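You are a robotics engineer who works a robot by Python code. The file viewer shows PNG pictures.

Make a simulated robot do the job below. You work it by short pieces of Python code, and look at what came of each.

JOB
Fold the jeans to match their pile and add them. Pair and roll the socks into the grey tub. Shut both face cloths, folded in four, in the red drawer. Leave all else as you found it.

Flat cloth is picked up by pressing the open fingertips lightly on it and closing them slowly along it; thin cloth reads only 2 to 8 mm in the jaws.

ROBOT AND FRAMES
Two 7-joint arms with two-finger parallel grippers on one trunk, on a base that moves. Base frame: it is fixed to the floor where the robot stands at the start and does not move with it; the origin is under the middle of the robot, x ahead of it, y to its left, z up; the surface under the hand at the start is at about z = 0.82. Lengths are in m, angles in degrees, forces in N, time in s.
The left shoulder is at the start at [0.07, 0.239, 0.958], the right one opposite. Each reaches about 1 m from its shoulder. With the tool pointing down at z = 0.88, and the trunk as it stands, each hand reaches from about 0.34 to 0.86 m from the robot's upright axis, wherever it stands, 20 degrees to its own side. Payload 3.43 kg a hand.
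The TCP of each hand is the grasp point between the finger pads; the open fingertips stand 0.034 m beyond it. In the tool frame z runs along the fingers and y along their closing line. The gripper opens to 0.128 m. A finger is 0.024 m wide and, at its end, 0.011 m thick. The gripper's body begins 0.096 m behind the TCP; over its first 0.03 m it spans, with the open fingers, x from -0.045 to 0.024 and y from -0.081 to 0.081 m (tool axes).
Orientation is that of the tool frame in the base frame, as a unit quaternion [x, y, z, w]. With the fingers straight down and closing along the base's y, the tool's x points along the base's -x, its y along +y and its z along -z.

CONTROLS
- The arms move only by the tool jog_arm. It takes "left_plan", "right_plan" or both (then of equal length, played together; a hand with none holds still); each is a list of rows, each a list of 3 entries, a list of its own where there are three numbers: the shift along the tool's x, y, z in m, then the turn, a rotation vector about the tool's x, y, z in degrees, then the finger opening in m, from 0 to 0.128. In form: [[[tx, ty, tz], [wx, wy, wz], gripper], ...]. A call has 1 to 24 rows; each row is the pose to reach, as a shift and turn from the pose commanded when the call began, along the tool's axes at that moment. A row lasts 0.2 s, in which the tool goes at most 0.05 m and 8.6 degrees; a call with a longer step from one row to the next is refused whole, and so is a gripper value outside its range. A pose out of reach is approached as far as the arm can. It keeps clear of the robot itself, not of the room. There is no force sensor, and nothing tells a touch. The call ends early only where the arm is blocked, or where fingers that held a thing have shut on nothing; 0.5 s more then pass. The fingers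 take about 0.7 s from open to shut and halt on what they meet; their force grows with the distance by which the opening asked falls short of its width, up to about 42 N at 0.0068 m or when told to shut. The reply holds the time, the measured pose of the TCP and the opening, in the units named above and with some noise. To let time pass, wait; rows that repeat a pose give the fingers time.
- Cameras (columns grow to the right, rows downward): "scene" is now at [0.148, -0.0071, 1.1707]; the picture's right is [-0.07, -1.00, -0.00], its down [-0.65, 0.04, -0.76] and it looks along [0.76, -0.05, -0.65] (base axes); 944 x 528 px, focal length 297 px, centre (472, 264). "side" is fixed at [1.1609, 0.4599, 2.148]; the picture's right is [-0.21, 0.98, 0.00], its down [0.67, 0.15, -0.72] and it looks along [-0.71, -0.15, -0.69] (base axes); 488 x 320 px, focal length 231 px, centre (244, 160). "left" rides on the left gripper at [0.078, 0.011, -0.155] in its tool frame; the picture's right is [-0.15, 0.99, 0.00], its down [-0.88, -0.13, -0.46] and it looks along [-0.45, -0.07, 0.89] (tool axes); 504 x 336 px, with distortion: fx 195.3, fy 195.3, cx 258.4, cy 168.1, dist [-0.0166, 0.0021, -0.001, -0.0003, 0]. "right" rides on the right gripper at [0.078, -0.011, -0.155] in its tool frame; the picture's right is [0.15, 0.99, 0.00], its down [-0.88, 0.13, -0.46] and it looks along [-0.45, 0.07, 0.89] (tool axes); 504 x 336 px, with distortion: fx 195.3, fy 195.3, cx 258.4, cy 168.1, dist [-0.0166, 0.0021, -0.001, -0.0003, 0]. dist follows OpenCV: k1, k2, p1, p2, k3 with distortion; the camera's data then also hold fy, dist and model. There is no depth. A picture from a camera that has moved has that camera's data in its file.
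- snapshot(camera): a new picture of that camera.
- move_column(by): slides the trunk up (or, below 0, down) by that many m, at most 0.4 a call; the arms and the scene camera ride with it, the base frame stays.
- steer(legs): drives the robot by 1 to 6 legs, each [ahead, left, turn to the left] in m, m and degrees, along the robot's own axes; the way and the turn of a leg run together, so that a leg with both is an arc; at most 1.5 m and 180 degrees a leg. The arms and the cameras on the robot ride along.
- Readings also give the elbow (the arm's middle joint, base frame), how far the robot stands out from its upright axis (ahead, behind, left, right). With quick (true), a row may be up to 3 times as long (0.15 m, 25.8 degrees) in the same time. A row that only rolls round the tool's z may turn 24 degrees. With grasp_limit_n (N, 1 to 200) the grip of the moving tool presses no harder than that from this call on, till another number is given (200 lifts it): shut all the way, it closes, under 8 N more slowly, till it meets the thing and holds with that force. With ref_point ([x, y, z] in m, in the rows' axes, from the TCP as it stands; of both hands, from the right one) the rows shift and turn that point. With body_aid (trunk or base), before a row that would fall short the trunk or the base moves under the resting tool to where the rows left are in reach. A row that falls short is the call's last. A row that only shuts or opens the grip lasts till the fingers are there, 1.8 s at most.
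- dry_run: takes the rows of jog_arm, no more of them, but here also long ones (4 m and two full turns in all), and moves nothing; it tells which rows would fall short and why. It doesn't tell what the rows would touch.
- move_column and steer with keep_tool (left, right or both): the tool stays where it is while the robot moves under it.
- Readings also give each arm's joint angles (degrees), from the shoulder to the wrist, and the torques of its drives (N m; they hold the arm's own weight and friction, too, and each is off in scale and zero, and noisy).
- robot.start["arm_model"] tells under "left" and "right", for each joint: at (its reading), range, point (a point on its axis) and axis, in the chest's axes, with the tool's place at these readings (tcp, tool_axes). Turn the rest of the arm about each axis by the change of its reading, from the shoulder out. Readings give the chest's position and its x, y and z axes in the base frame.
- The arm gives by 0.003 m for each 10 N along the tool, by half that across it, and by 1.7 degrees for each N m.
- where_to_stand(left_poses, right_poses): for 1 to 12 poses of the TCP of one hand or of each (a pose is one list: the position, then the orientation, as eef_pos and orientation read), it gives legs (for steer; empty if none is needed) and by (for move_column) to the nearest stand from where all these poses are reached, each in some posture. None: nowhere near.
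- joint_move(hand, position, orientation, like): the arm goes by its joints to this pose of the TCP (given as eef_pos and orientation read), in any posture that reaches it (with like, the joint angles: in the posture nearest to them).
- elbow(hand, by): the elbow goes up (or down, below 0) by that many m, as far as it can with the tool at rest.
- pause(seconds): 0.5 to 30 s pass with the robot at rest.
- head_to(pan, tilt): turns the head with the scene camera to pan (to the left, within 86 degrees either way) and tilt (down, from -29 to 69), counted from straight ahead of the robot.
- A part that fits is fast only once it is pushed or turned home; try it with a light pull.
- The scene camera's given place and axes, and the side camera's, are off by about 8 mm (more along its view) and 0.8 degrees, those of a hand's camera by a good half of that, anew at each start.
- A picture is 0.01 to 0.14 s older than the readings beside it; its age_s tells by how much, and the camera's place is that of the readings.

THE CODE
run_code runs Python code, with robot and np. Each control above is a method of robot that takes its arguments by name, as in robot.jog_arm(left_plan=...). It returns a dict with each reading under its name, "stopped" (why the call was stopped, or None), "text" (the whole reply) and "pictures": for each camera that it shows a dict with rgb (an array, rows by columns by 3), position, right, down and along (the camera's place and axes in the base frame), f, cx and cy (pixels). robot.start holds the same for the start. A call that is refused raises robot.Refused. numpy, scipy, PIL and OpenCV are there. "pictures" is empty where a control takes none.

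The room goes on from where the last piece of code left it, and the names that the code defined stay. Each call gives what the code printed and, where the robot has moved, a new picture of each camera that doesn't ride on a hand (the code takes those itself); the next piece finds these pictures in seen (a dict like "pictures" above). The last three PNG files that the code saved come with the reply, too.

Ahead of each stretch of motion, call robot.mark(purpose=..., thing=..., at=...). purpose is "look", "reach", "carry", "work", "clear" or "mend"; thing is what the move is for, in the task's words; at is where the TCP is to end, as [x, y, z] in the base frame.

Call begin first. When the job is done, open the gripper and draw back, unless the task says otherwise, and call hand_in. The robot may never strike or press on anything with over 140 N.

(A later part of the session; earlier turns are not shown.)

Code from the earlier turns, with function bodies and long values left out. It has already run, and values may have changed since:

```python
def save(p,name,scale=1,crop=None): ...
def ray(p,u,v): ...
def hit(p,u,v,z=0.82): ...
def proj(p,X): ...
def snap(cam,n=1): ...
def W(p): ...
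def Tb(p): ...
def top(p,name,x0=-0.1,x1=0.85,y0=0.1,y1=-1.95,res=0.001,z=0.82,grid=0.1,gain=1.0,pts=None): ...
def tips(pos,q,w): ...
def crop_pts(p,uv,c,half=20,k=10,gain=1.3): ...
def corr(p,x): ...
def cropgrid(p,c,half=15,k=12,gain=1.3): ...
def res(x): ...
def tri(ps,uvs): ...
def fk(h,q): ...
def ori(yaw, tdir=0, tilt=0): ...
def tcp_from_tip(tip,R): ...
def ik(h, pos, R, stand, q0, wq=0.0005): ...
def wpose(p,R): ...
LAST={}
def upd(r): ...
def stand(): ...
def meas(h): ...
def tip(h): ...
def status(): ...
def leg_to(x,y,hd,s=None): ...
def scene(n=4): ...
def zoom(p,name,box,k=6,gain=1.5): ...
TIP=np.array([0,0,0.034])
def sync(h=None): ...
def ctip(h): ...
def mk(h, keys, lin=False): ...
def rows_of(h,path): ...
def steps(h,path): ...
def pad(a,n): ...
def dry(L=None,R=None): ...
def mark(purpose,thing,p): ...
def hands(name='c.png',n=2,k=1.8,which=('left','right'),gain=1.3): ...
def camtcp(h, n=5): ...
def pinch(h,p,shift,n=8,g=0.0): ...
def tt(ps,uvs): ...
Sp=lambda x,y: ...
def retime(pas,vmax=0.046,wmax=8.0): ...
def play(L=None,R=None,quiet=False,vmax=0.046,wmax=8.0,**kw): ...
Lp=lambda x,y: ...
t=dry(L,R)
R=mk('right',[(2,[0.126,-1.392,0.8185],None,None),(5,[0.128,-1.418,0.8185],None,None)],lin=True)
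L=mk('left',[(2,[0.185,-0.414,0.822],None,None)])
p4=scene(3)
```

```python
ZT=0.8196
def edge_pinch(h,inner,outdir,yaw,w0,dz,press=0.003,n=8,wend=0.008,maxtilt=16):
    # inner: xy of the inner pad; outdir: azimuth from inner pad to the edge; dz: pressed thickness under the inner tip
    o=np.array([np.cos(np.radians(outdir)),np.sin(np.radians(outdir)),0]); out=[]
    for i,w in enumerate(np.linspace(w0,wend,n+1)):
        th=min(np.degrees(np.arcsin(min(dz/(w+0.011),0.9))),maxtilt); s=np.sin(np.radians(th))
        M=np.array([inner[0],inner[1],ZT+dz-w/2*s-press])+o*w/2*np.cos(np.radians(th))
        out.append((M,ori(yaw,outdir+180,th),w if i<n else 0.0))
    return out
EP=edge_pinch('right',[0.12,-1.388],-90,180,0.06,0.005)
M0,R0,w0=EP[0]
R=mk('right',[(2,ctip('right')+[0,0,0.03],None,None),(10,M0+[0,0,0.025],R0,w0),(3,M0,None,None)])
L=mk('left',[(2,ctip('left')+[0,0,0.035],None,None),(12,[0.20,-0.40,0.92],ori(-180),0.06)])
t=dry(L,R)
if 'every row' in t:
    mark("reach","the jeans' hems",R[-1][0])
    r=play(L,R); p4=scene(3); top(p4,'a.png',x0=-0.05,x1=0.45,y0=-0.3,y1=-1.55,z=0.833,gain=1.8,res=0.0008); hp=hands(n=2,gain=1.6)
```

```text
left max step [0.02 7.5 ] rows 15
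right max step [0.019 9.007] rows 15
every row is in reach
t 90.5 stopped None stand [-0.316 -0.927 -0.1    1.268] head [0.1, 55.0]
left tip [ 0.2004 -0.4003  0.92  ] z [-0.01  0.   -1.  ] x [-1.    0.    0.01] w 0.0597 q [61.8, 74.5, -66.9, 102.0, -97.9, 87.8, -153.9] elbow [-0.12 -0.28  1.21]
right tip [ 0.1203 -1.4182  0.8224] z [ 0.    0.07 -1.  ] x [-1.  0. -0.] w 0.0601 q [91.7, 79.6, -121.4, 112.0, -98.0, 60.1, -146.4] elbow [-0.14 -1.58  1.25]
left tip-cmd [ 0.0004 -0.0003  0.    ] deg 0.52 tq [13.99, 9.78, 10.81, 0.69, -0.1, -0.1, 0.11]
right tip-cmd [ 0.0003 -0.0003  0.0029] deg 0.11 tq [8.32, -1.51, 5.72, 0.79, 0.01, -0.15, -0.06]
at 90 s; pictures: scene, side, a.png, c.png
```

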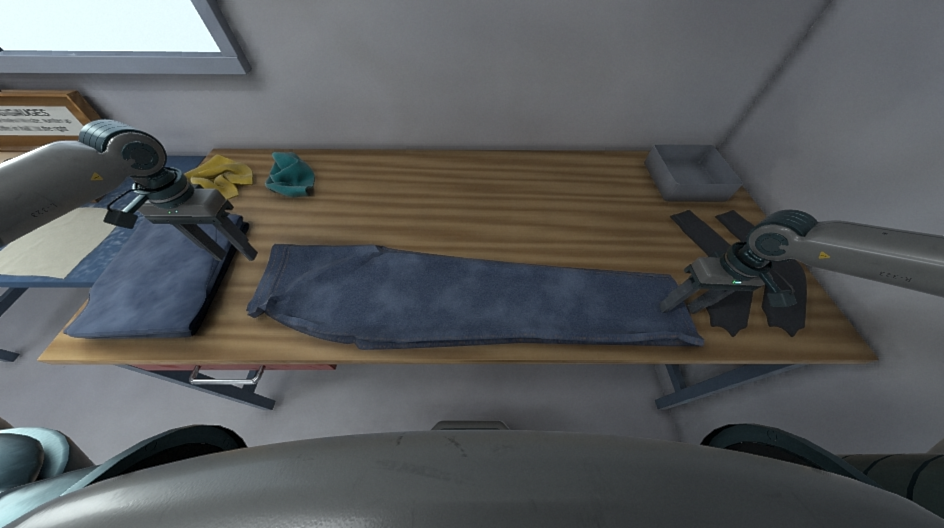

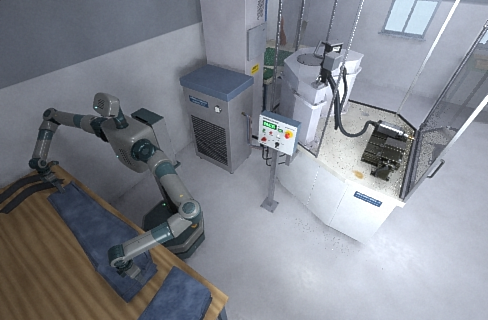

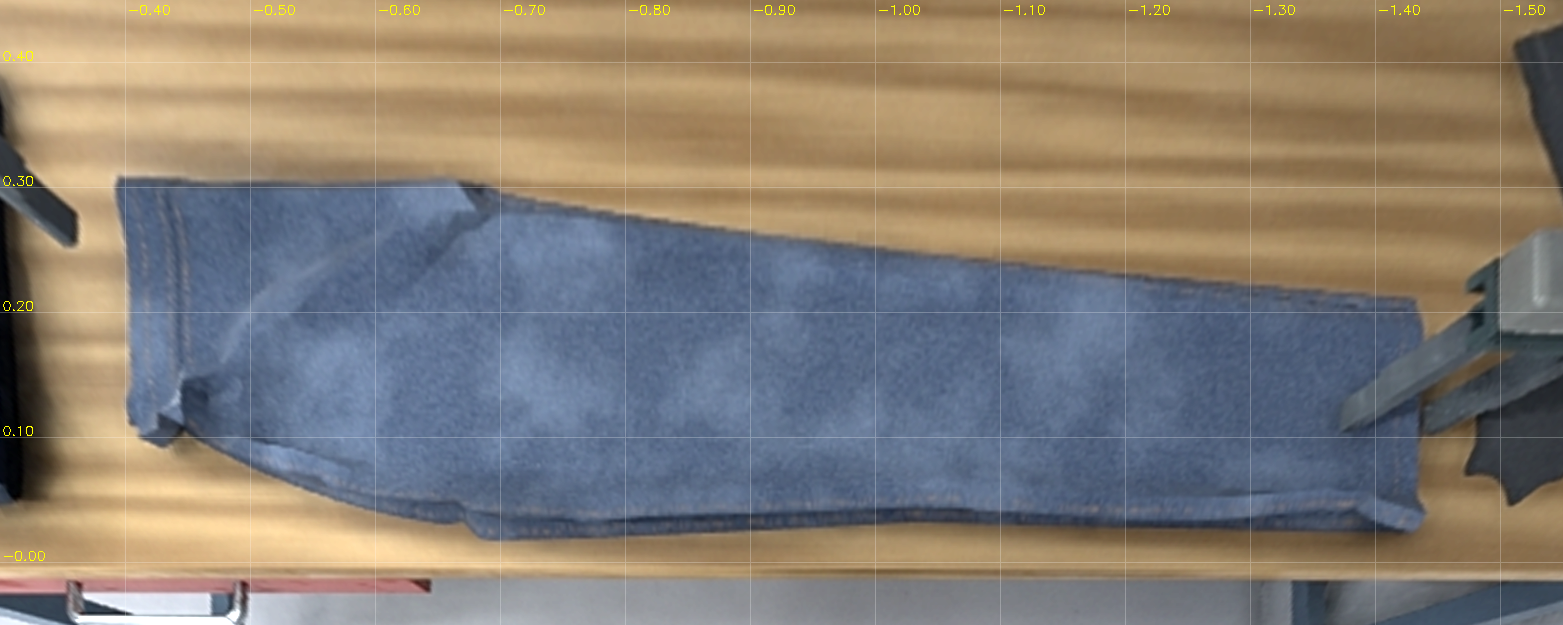

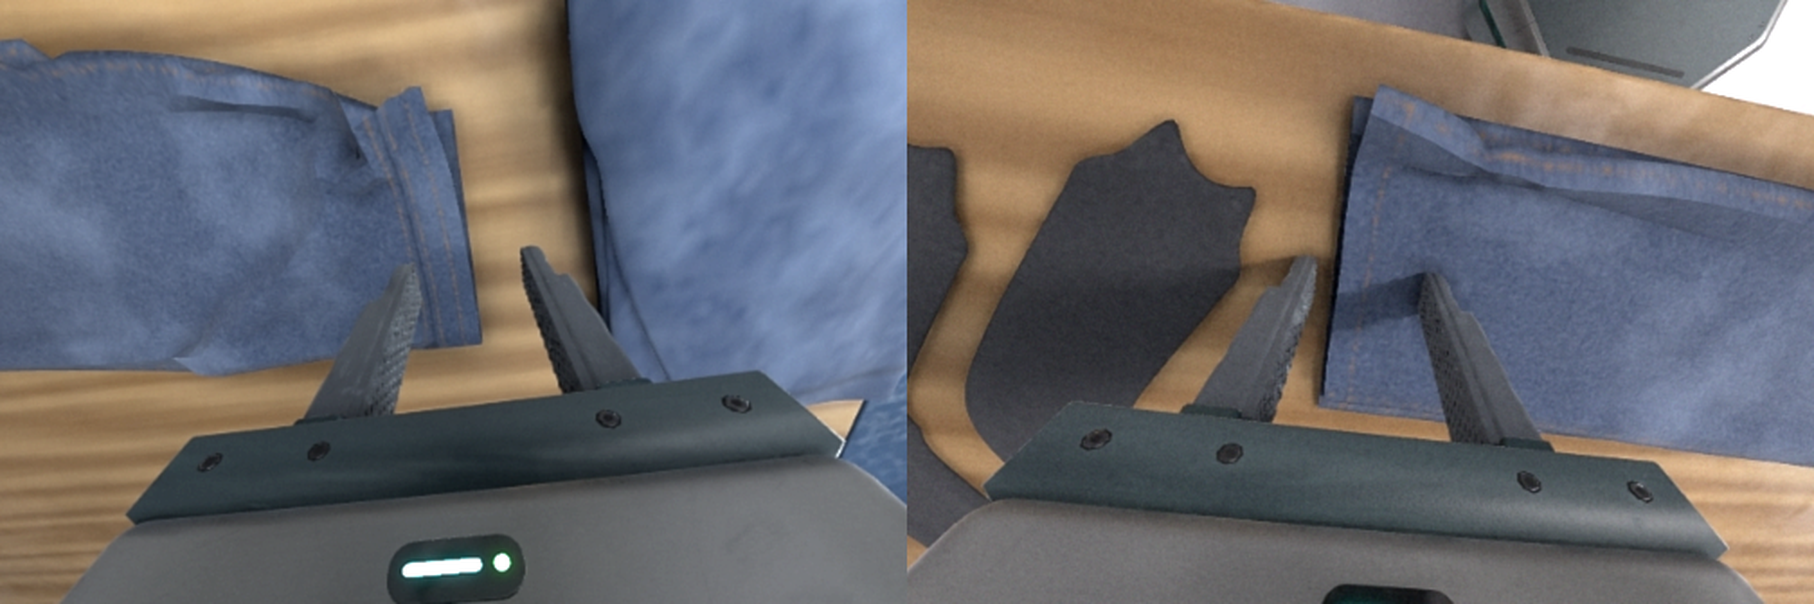

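```python
def path_of(EP): return [(M-R_.apply(TIP),R_,g) for M,R_,g in EP]
mark("work","pinch the jeans' hems",path_of(EP)[-1][0])
r=play(None,path_of(EP[1:]+[EP[-1]]))
hr=snap('right',2); zoom(hr,'a.png',(140,10,400,240),4,1.9); p4=scene(2); zoom(p4,'b.png',(620,250,760,360),8,2.0)
```

```text
t 92.7 stopped None stand [-0.316 -0.927  0.     1.267] head [0.1, 55.0]
left tip [ 0.2002 -0.4001  0.9196] z [-0.01  0.   -1.  ] x [-1.   -0.    0.01] w 0.0597 q [61.8, 74.5, -66.9, 102.0, -98.0, 87.8, -153.8] elbow [-0.12 -0.28  1.21]
right tip [ 0.1208 -1.3931  0.8238] z [ 0.    0.26 -0.97] x [-1.  0. -0.] w 0.0059 q [89.4, 80.9, -119.4, 108.8, -85.2, 54.7, -157.5] elbow [-0.15 -1.58  1.25]
right tip-cmd [ 0.0008 -0.0013  0.0033] deg 0.52 tq [7.45, -0.24, 5.66, 1.59, 0.13, -0.13, 0.05]
at 93 s; pictures: scene, side, a.png, b.png
```

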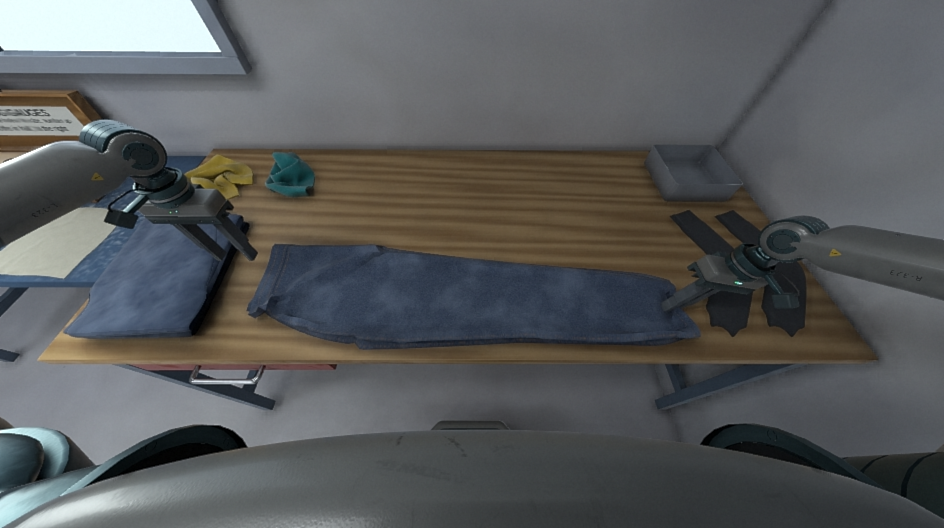

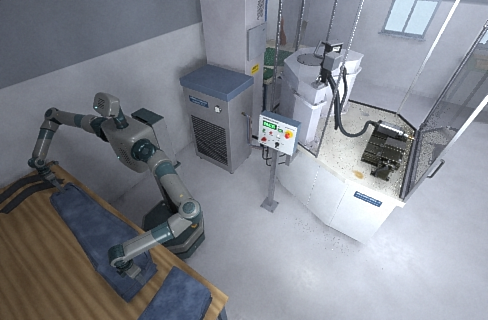

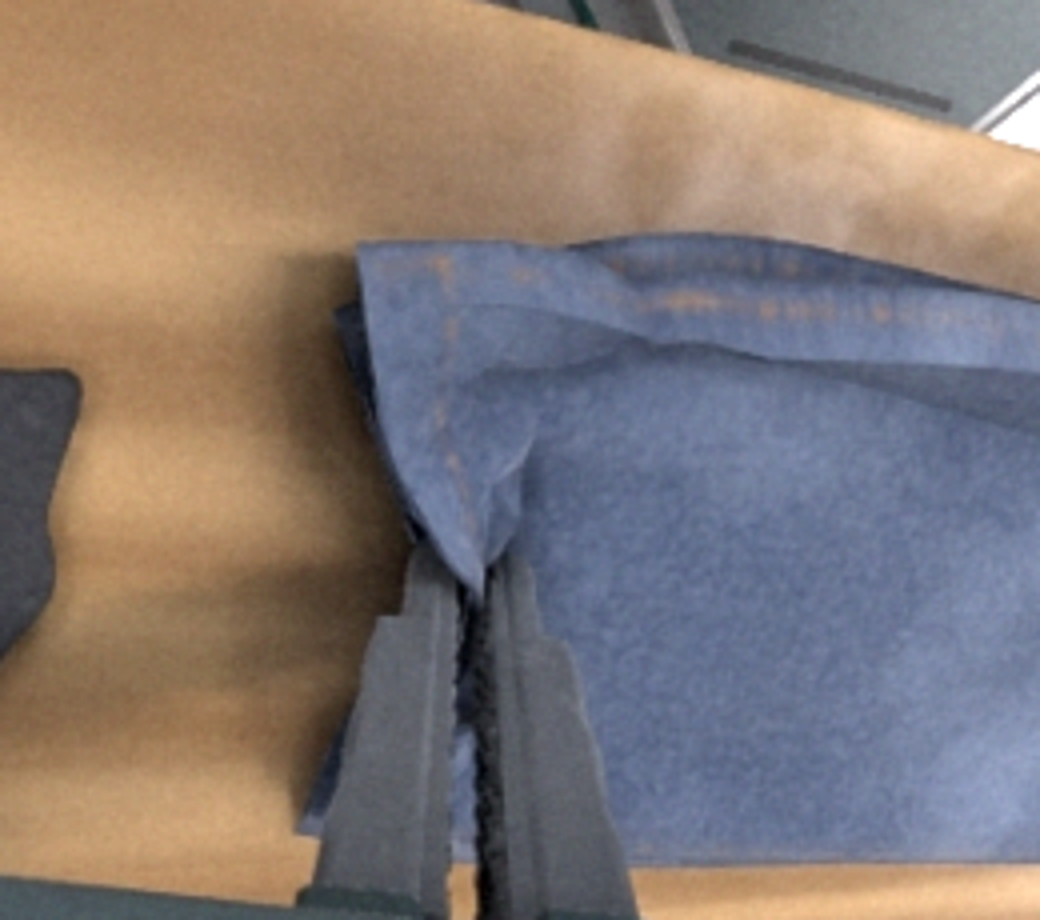

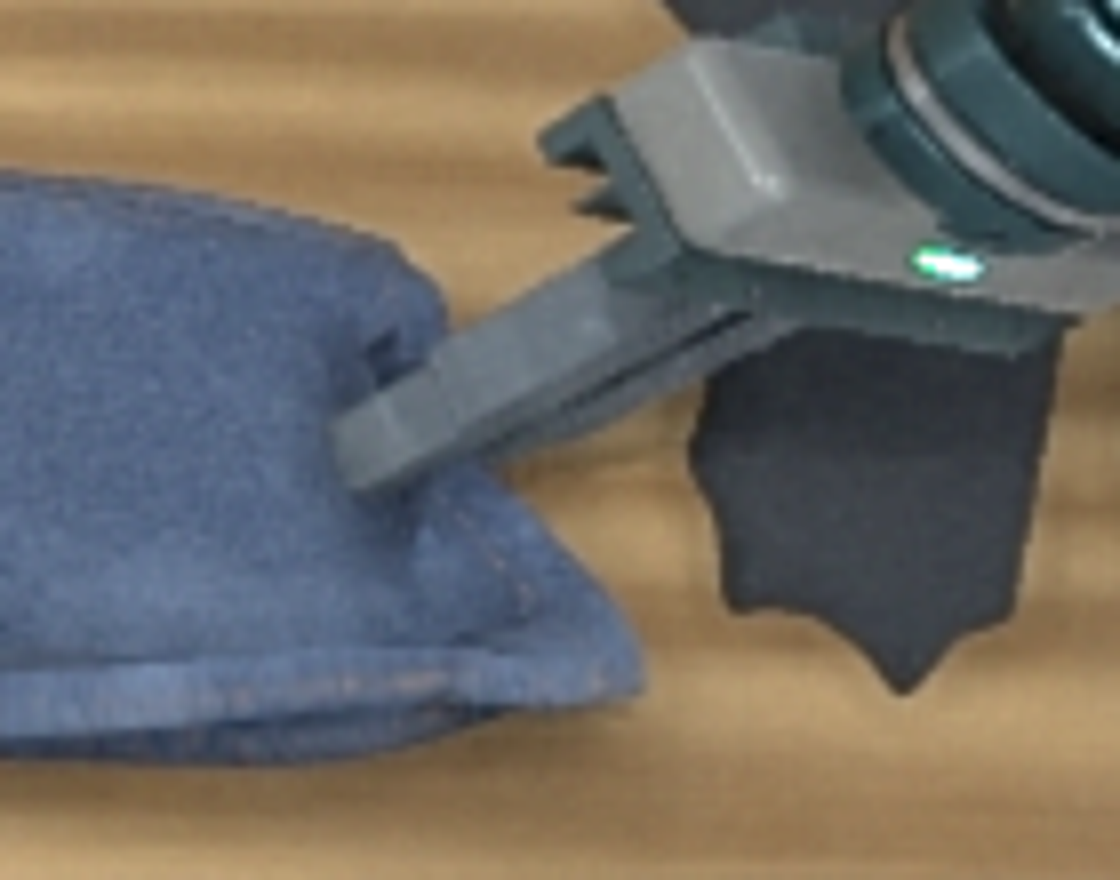

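```python
R=mk('right',[(3,[0.12,-1.365,ZT+0.05],ori(180,90,14),None),(8,[0.122,-1.17,ZT+0.225],ori(180,90,8),None)])
R2=mk('right',[(3,[0.12,-1.365,ZT+0.05],ori(180,90,14),None),(8,[0.122,-1.17,ZT+0.225],ori(180,90,8),None),(3,[0.123,-1.07,ZT+0.235],ori(180),None),(9,[0.125,-0.84,ZT+0.035],ori(180,-90,22),None)])
t=dry(None,R2)
mark("work","fold the jeans' hem third over",R[-1][0])
r=play(None,R)
hr=snap('right',2); zoom(hr,'a.png',(100,0,504,240),3,1.9); p4=scene(2); zoom(p4,'b.png',(480,170,760,360),5,2.0)
```

```text
right max step [0.046 2.667] rows 23
every row is in reach
t 95.9 stopped None stand [-0.316 -0.927  0.     1.267] head [0.1, 55.0]
left tip [ 0.2005 -0.3997  0.9193] z [-0.01  0.   -1.  ] x [-1.   -0.    0.01] w 0.0597 q [61.1, 74.5, -66.0, 102.1, -98.1, 88.0, -153.8] elbow [-0.12 -0.28  1.21]
right tip [ 0.123  -1.169   1.0436] z [ 0.    0.14 -0.99] x [-1.  0. -0.] w 0.0055 q [110.8, 58.9, -107.1, 133.5, -79.5, 75.9, -107.7] elbow [-0.01 -1.52  1.35]
right tip-cmd [ 0.001  0.001 -0.001] deg 0.21 tq [15.61, -5.66, 8.02, -1.62, -0.02, -0.11, -0.01]
at 96 s; pictures: scene, side, a.png, b.png
```

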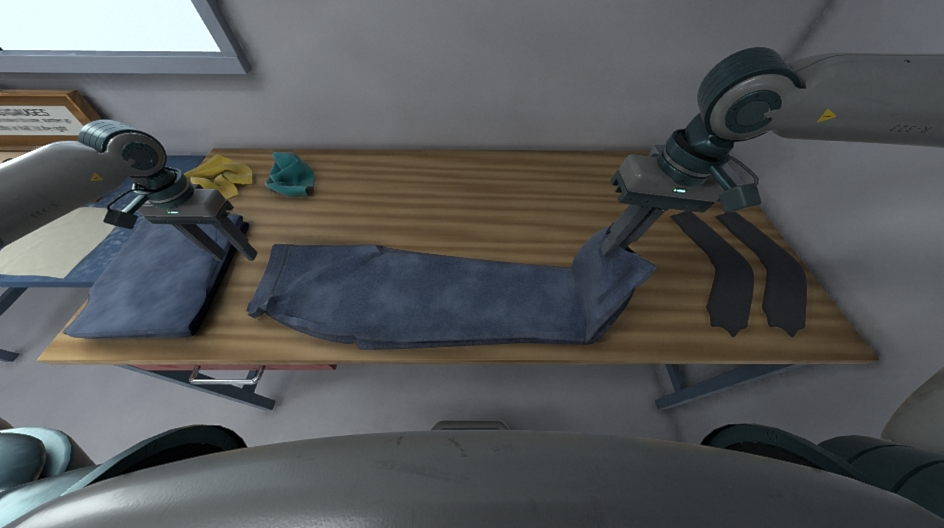

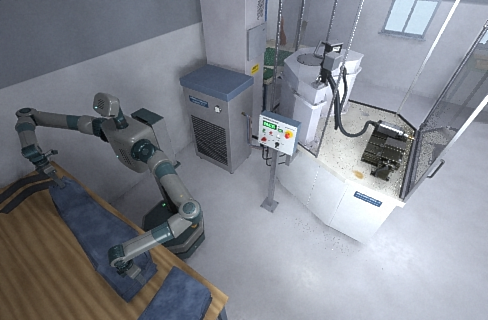

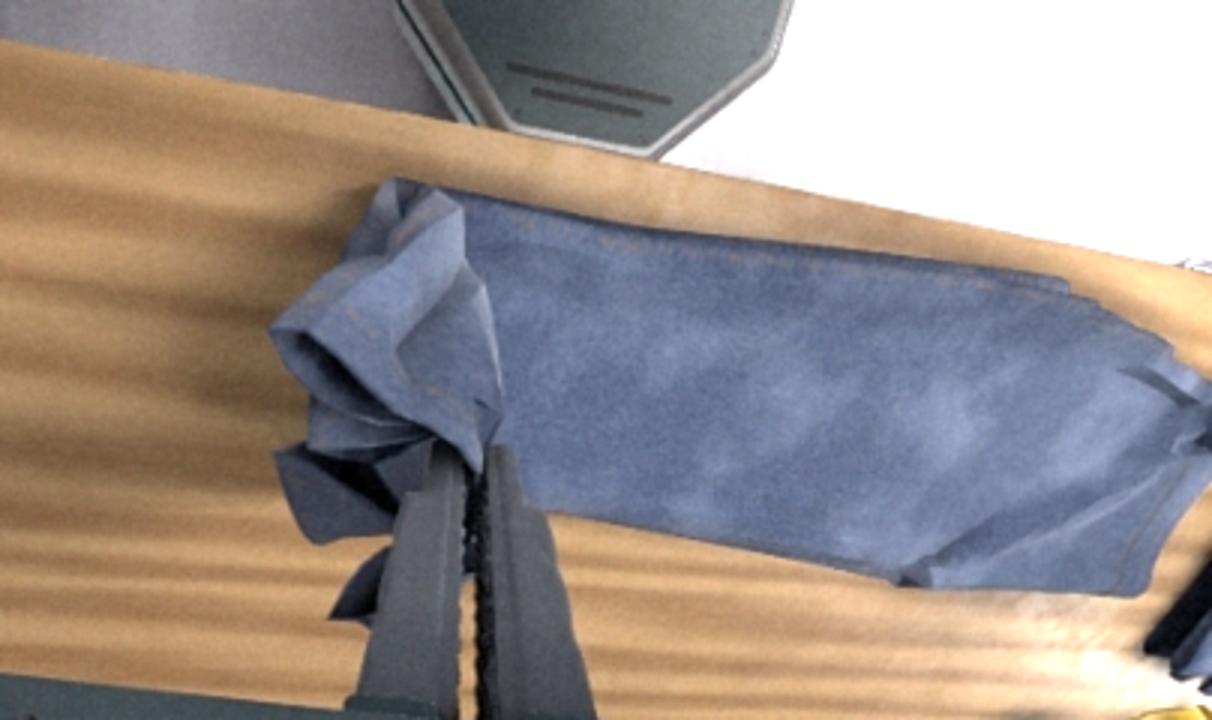

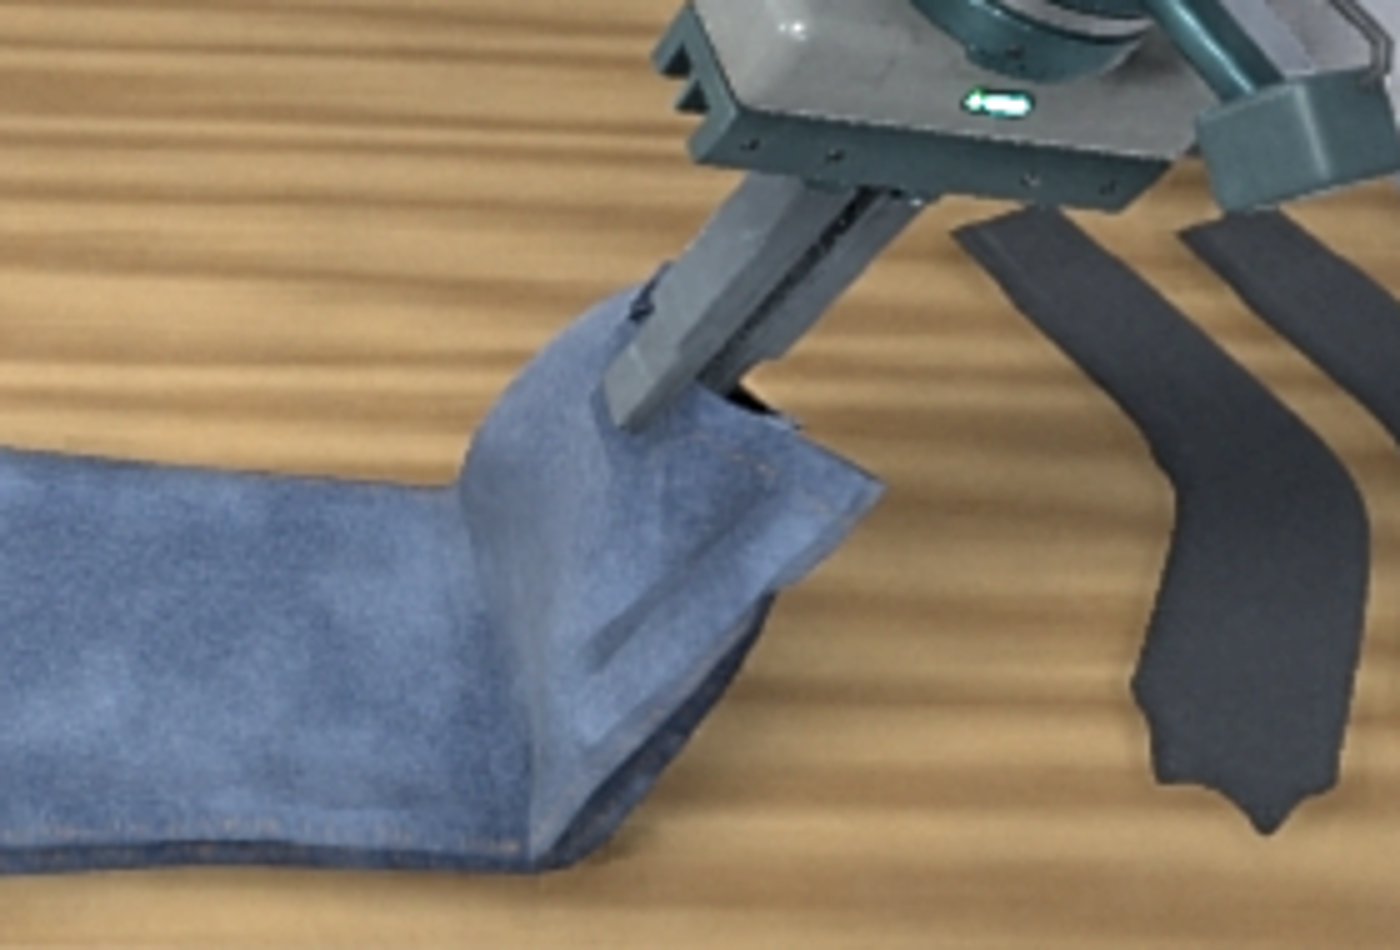

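```python
for tl in(40,32,25,20):
    R=mk('right',[(3,[0.123,-1.07,ZT+0.24],ori(180,-90,3),None),(10,[0.125,-0.835,ZT+0.04],ori(180,-90,tl),None)])
    R2=R+[(R[-1][0]+np.array([0,0.05,-0.005]),R[-1][1],0.0)]
    t=dry(None,R2)
    if 'every row' in t: break
print(tl)
mark("work","fold the jeans' hem third over",R[-1][0])
r=play(None,R)
hr=snap('right',2); zoom(hr,'c.png',(0,0,504,240),3,1.9); p4=scene(2); top(p4,'a.png',x0=-0.05,x1=0.45,y0=-0.3,y1=-1.3,z=0.84,gain=1.8,res=0.0007)
```

```text
right max step [0.05 3.7 ] rows 14
right hand would fall short: row 14 (row 14: the arm would meet the robot's body; short by 0.032 m and 0.0 degrees; no clear posture reaches the last pose from here; it does with the base 0.071 m ahead and 0.071 to the left; it does with the tool turned by [13.0, 4.0, -7.0] degrees about the base axes; with body_aid the robot looks for a place from which the rows are in reach)
right max step [0.05  3.667] rows 14
every row is in reach
32
t 99.7 stopped None stand [-0.316 -0.927  0.     1.268] head [0.1, 55.0]
left tip [ 0.2001 -0.3999  0.9195] z [-0.01  0.   -1.  ] x [-1.   -0.    0.01] w 0.0597 q [62.6, 74.6, -67.9, 102.5, -97.9, 87.6, -153.3] elbow [-0.12 -0.28  1.21]
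right tip [ 0.1263 -0.8354  0.8577] z [ 0.   -0.53 -0.85] x [-1. -0. -0.] w 0.0055 q [88.5, -19.5, -118.0, 81.6, -81.8, 93.9, -80.5] elbow [ 0.15 -1.    1.24]
right tip-cmd [ 0.0013 -0.0004 -0.0019] deg 0.24 tq [20.75, -0.27, 7.69, -1.36, -0.12, 0.76, -0.05]
at 100 s; pictures: scene, side, c.png, a.png
```

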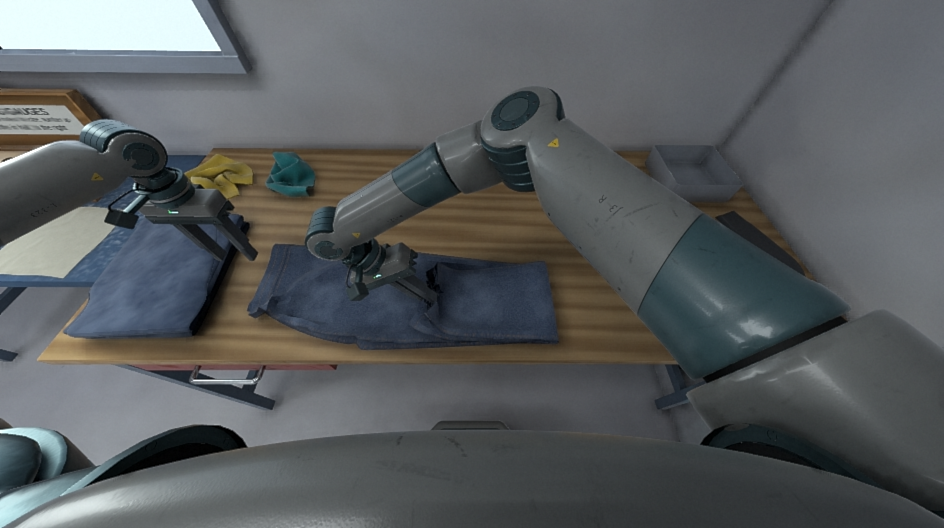

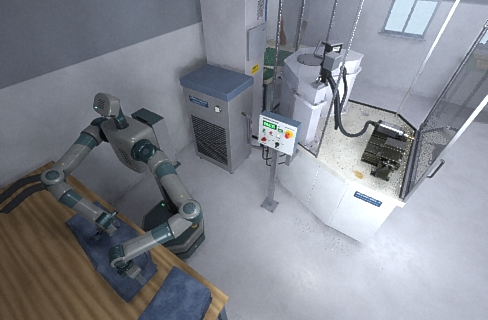

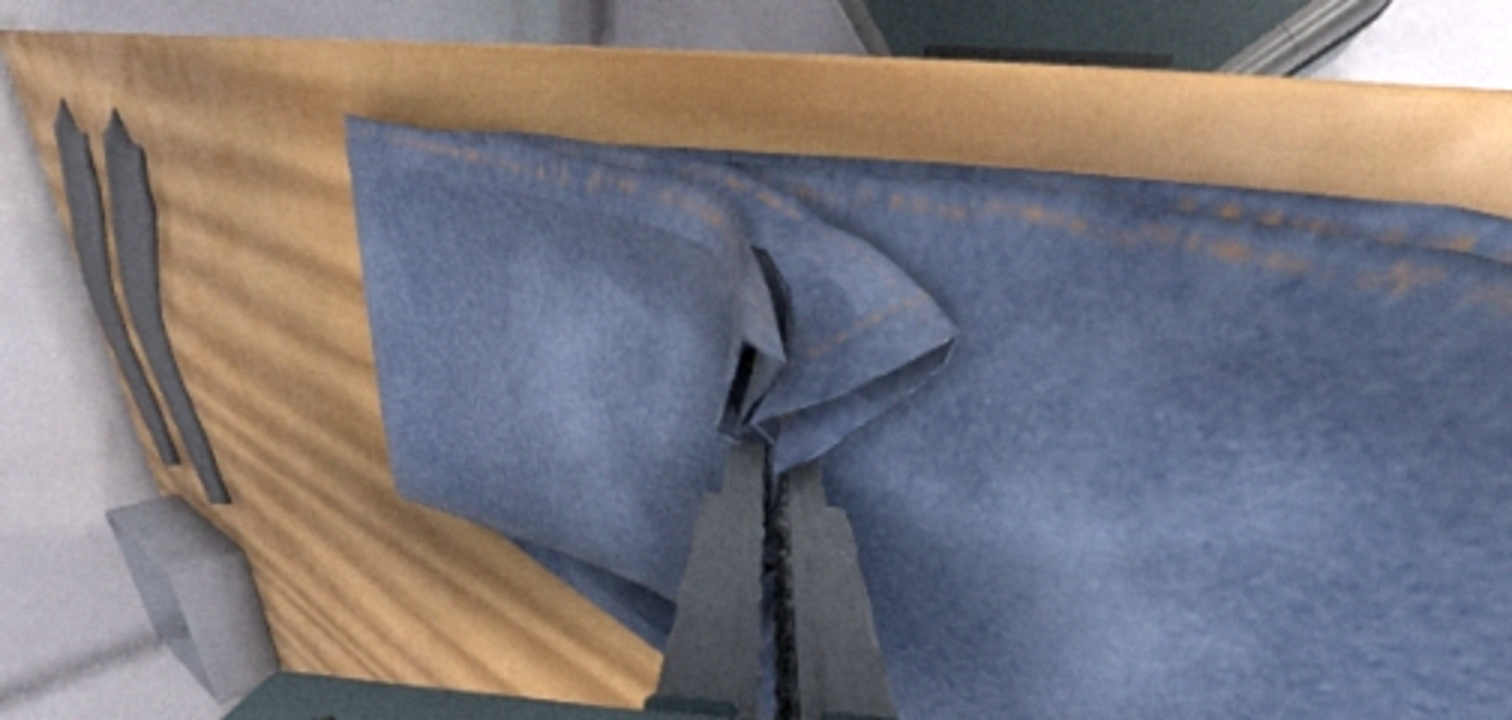

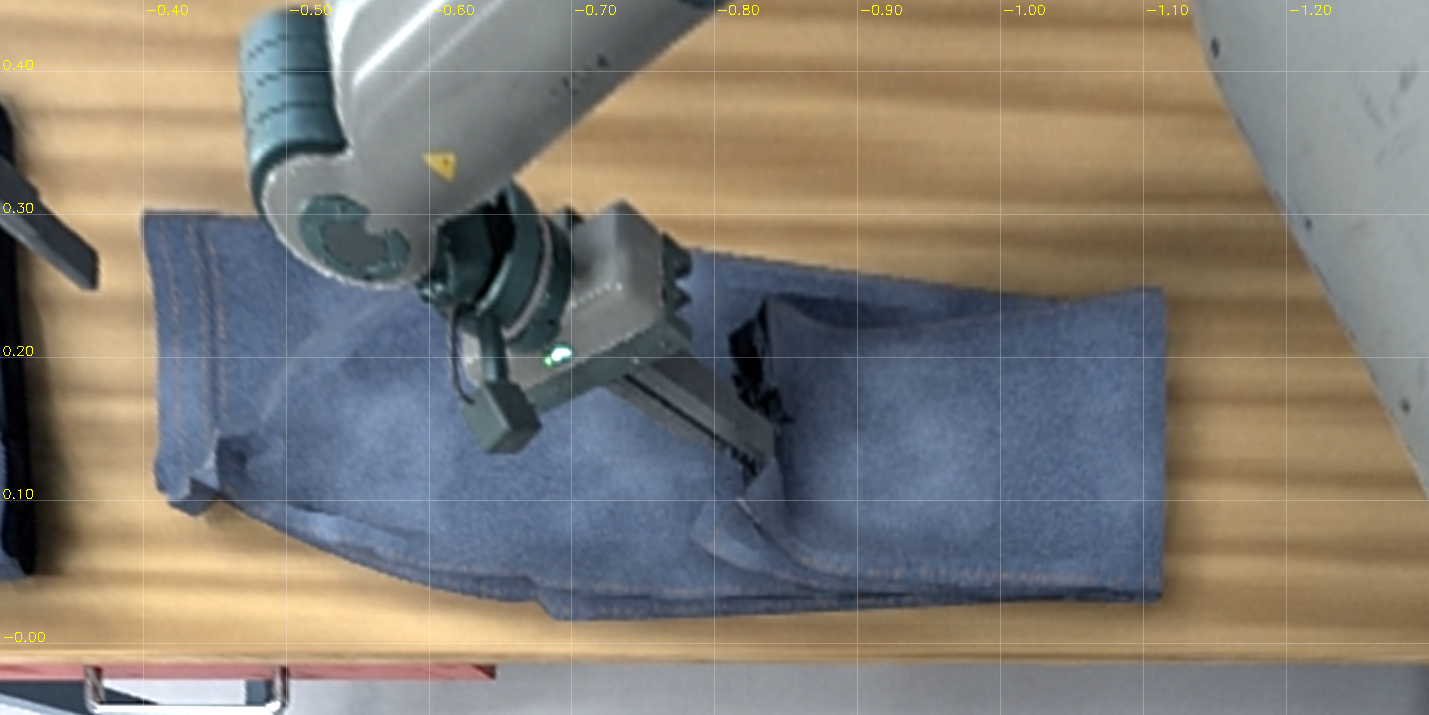

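```python
pR=ctip('right')
R=mk('right',[(2,pR+[0,0.002,0],None,0.022),(4,pR+[0,0.062,-0.008],ori(180,-90,20),None),(4,pR+[0.01,0.04,0.09],ori(180,-90,5),None),(7,[0.15,-1.12,0.99],ori(180),0.06)])
t=dry(None,R)
if 'every row' in t:
    mark("clear","the jeans' hems",R[-1][0])
    r=play(None,R)
    p4=scene(5); top(p4,'a.png',x0=-0.05,x1=0.45,y0=-0.3,y1=-1.3,z=0.84,gain=1.8,res=0.0007); hp=hands(n=2,gain=1.6)
```

```text
right max step [0.071 3.75 ] rows 17
every row is in reach
t 104.7 stopped None stand [-0.316 -0.927  0.     1.267] head [0.1, 55.0]
left tip [ 0.2    -0.3998  0.9192] z [-0.01  0.   -1.  ] x [-1.   -0.    0.01] w 0.0597 q [62.5, 74.7, -67.9, 102.1, -97.7, 87.5, -153.7] elbow [-0.12 -0.28  1.21]
right tip [ 0.1506 -1.1198  0.9888] z [ 0.  0. -1.] x [-1. -0. -0.] w 0.0601 q [102.4, 44.6, -106.9, 129.1, -88.5, 78.0, -97.2] elbow [ 0.07 -1.44  1.33]
right tip-cmd [ 0.0006  0.0002 -0.0012] deg 0.24 tq [18.86, -3.51, 7.85, -0.6, -0.05, 0.09, 0.03]
at 105 s; pictures: scene, side, a.png, c.png
```

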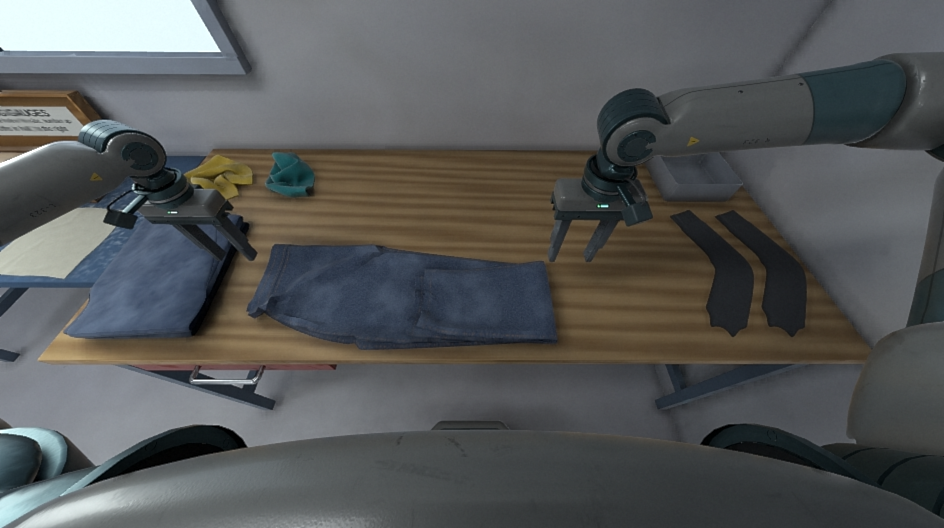

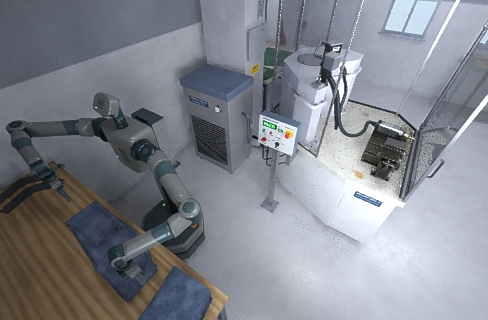

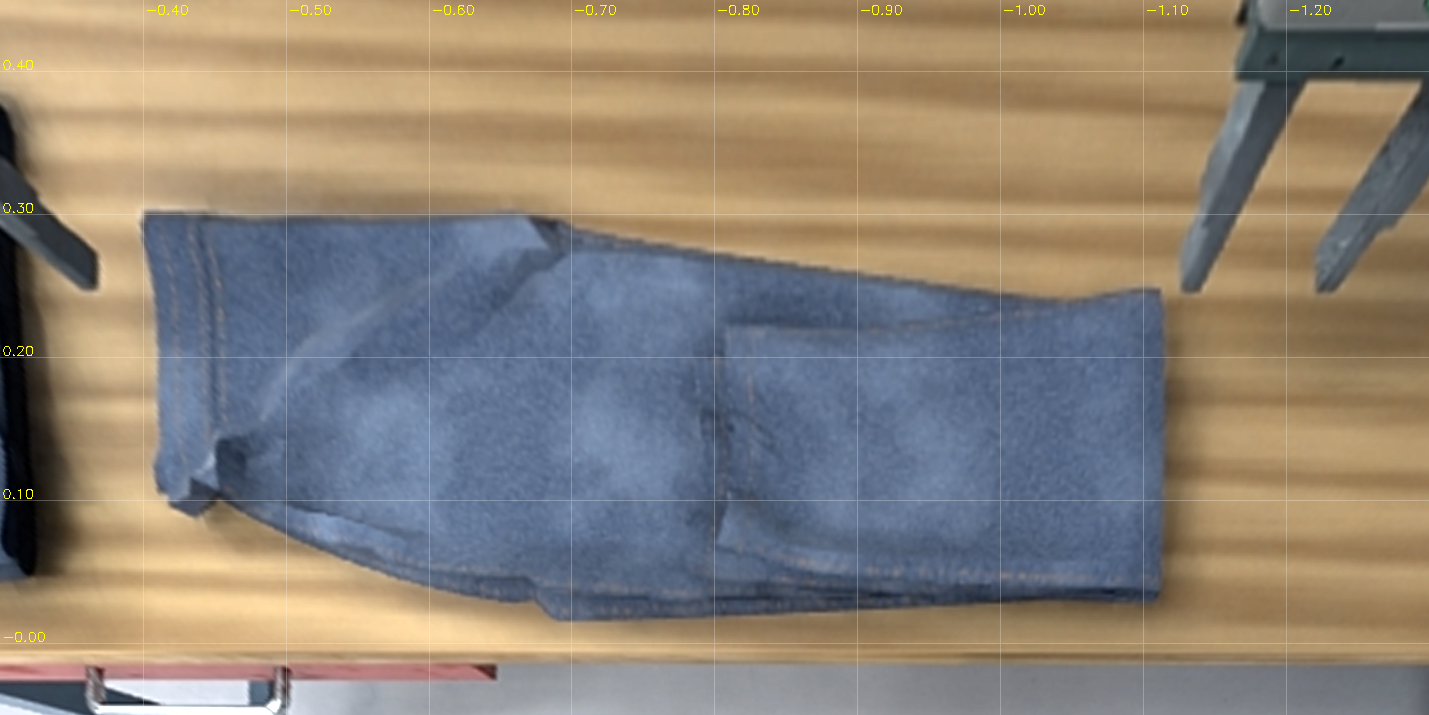

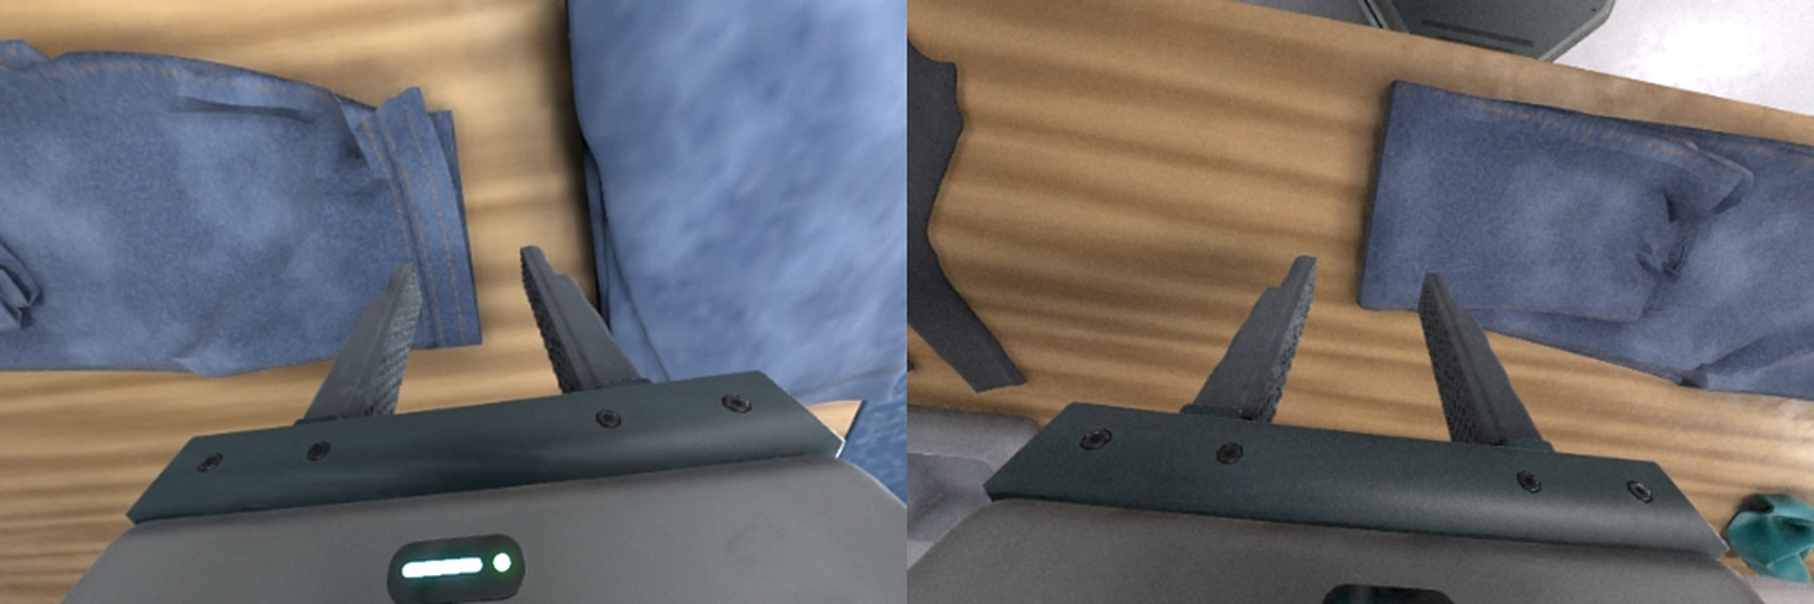

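```python
sync()
EP=edge_pinch('left',[0.19,-0.456],90,180,0.062,0.0052)
M0,R0,w0=EP[0]
L=mk('left',[(3,M0+[0,0,0.025],R0,w0),(3,M0,None,None)])
full=L+path_of(EP[1:])
t=dry(full)
if 'every row' in t:
    mark("reach","the jeans' waistband",L[-1][0])
    r=play(L); hl=snap('left',2); zoom(hl,'a.png',(100,10,400,240),4,1.7)
```

```text
left max step [0.034 4.233] rows 14
every row is in reach
t 106.3 stopped None stand [-0.316 -0.927  0.     1.267] head [0.1, 55.0]
left tip [ 0.1908 -0.4254  0.8235] z [ 0.   -0.08 -1.  ] x [-1.  0. -0.] w 0.0628 q [53.0, 72.7, -70.4, 99.7, -99.1, 73.9, -154.7] elbow [-0.12 -0.29  1.18]
right tip [ 0.15   -1.1197  0.9892] z [ 0.  0. -1.] x [-1. -0. -0.] w 0.0601 q [102.4, 44.5, -107.0, 129.1, -88.5, 78.1, -97.1] elbow [ 0.07 -1.44  1.33]
left tip-cmd [ 0.0008 -0.0003  0.0039] deg 0.61 tq [11.08, 11.36, 8.28, 0.27, -0.16, -0.13, 0.04]
at 106 s; pictures: scene, side, a.png
```

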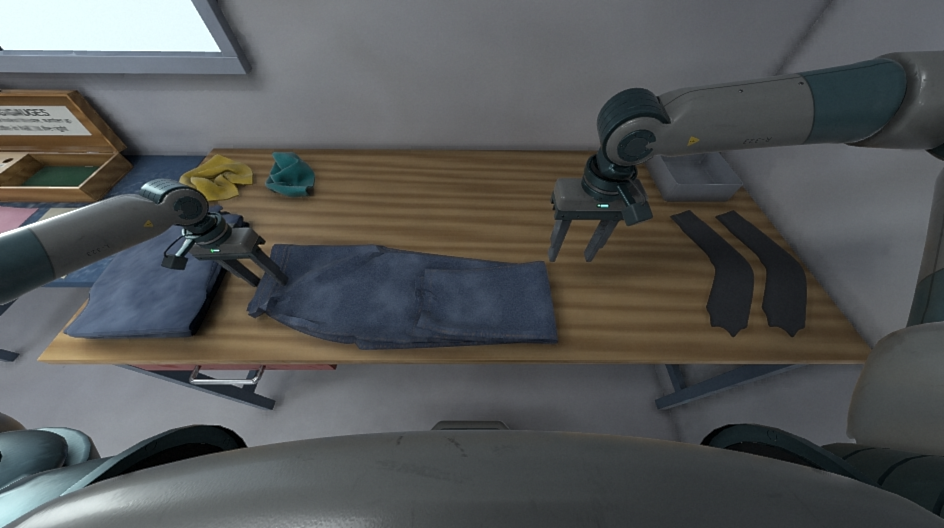

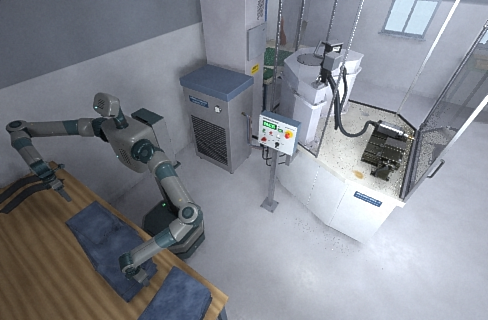

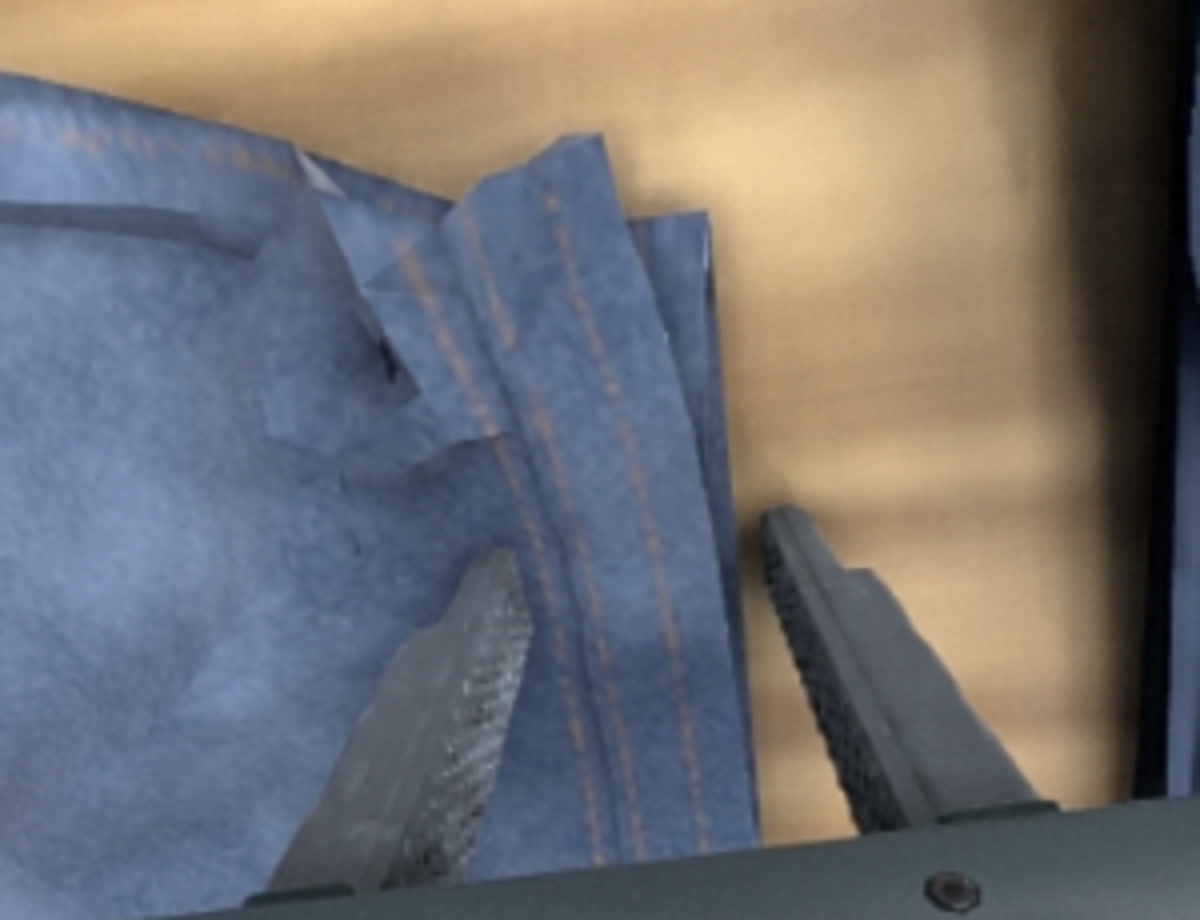

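```python
mark("work","fold the jeans' waist third over",[0.19,-0.70,ZT+0.26])
r=play(path_of(EP[1:]+[EP[-1]]))
hl=snap('left',1); zoom(hl,'a.png',(100,10,400,240),3,1.7)
if LAST['left_grip_width']>0.0045:
    L=mk('left',[(3,[0.19,-0.48,ZT+0.05],ori(180,-90,14),None),(8,[0.19,-0.69,ZT+0.235],ori(180,-90,8),None)])
    R=mk('right',[(10,[0.18,-1.40,1.0],ori(180),0.06)])
    r=play(L,R)
    hl=snap('left',1); zoom(hl,'c.png',(0,0,450,240),3,1.7); p4=scene(2); zoom(p4,'b.png',(260,150,580,360),4.5,2.0)
```

```text
t 108.3 stopped None stand [-0.316 -0.927  0.     1.267] head [0.1, 55.0]
left tip [ 0.1916 -0.4496  0.8271] z [ 0.01 -0.28 -0.96] x [-1.   -0.   -0.01] w 0.0082 q [50.5, 73.5, -68.0, 96.1, -86.9, 69.3, -162.9] elbow [-0.12 -0.28  1.18]
right tip [ 0.1502 -1.1193  0.9891] z [ 0.  0. -1.] x [-1. -0. -0.] w 0.0601 q [102.4, 44.5, -107.0, 128.9, -88.5, 78.1, -97.2] elbow [ 0.07 -1.44  1.33]
left tip-cmd [0.0016 0.0026 0.0064] deg 0.52 tq [7.97, 9.2, 6.4, 1.23, 0.2, -0.5, 0.03]
t 111.3 stopped None stand [-0.316 -0.927 -0.1    1.269] head [0.1, 55.0]
left tip [ 0.1881 -0.6902  1.0563] z [ 0.   -0.14 -0.99] x [-1.    0.01 -0.01] w 0.0074 q [77.3, 52.2, -63.6, 121.9, -85.3, 100.1, -111.6] elbow [ 0.03 -0.37  1.22]
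right tip [ 0.1795 -1.4009  1.001 ] z [-0.   -0.01 -1.  ] x [-1.  0.  0.] w 0.0601 q [106.3, 75.6, -108.9, 112.9, -87.8, 85.7, -143.2] elbow [-0.11 -1.57  1.3 ]
left tip-cmd [-0.0019 -0.0002  0.0017] deg 0.52 tq [19.48, 2.89, 11.02, -0.87, 0.01, -0.35, 0.0]
right tip-cmd [-0.0005 -0.0009  0.001 ] deg 0.41 tq [13.17, -7.36, 8.66, -0.71, -0.16, 0.07, -0.02]
at 112 s; pictures: scene, side, a.png, c.png, b.png
```

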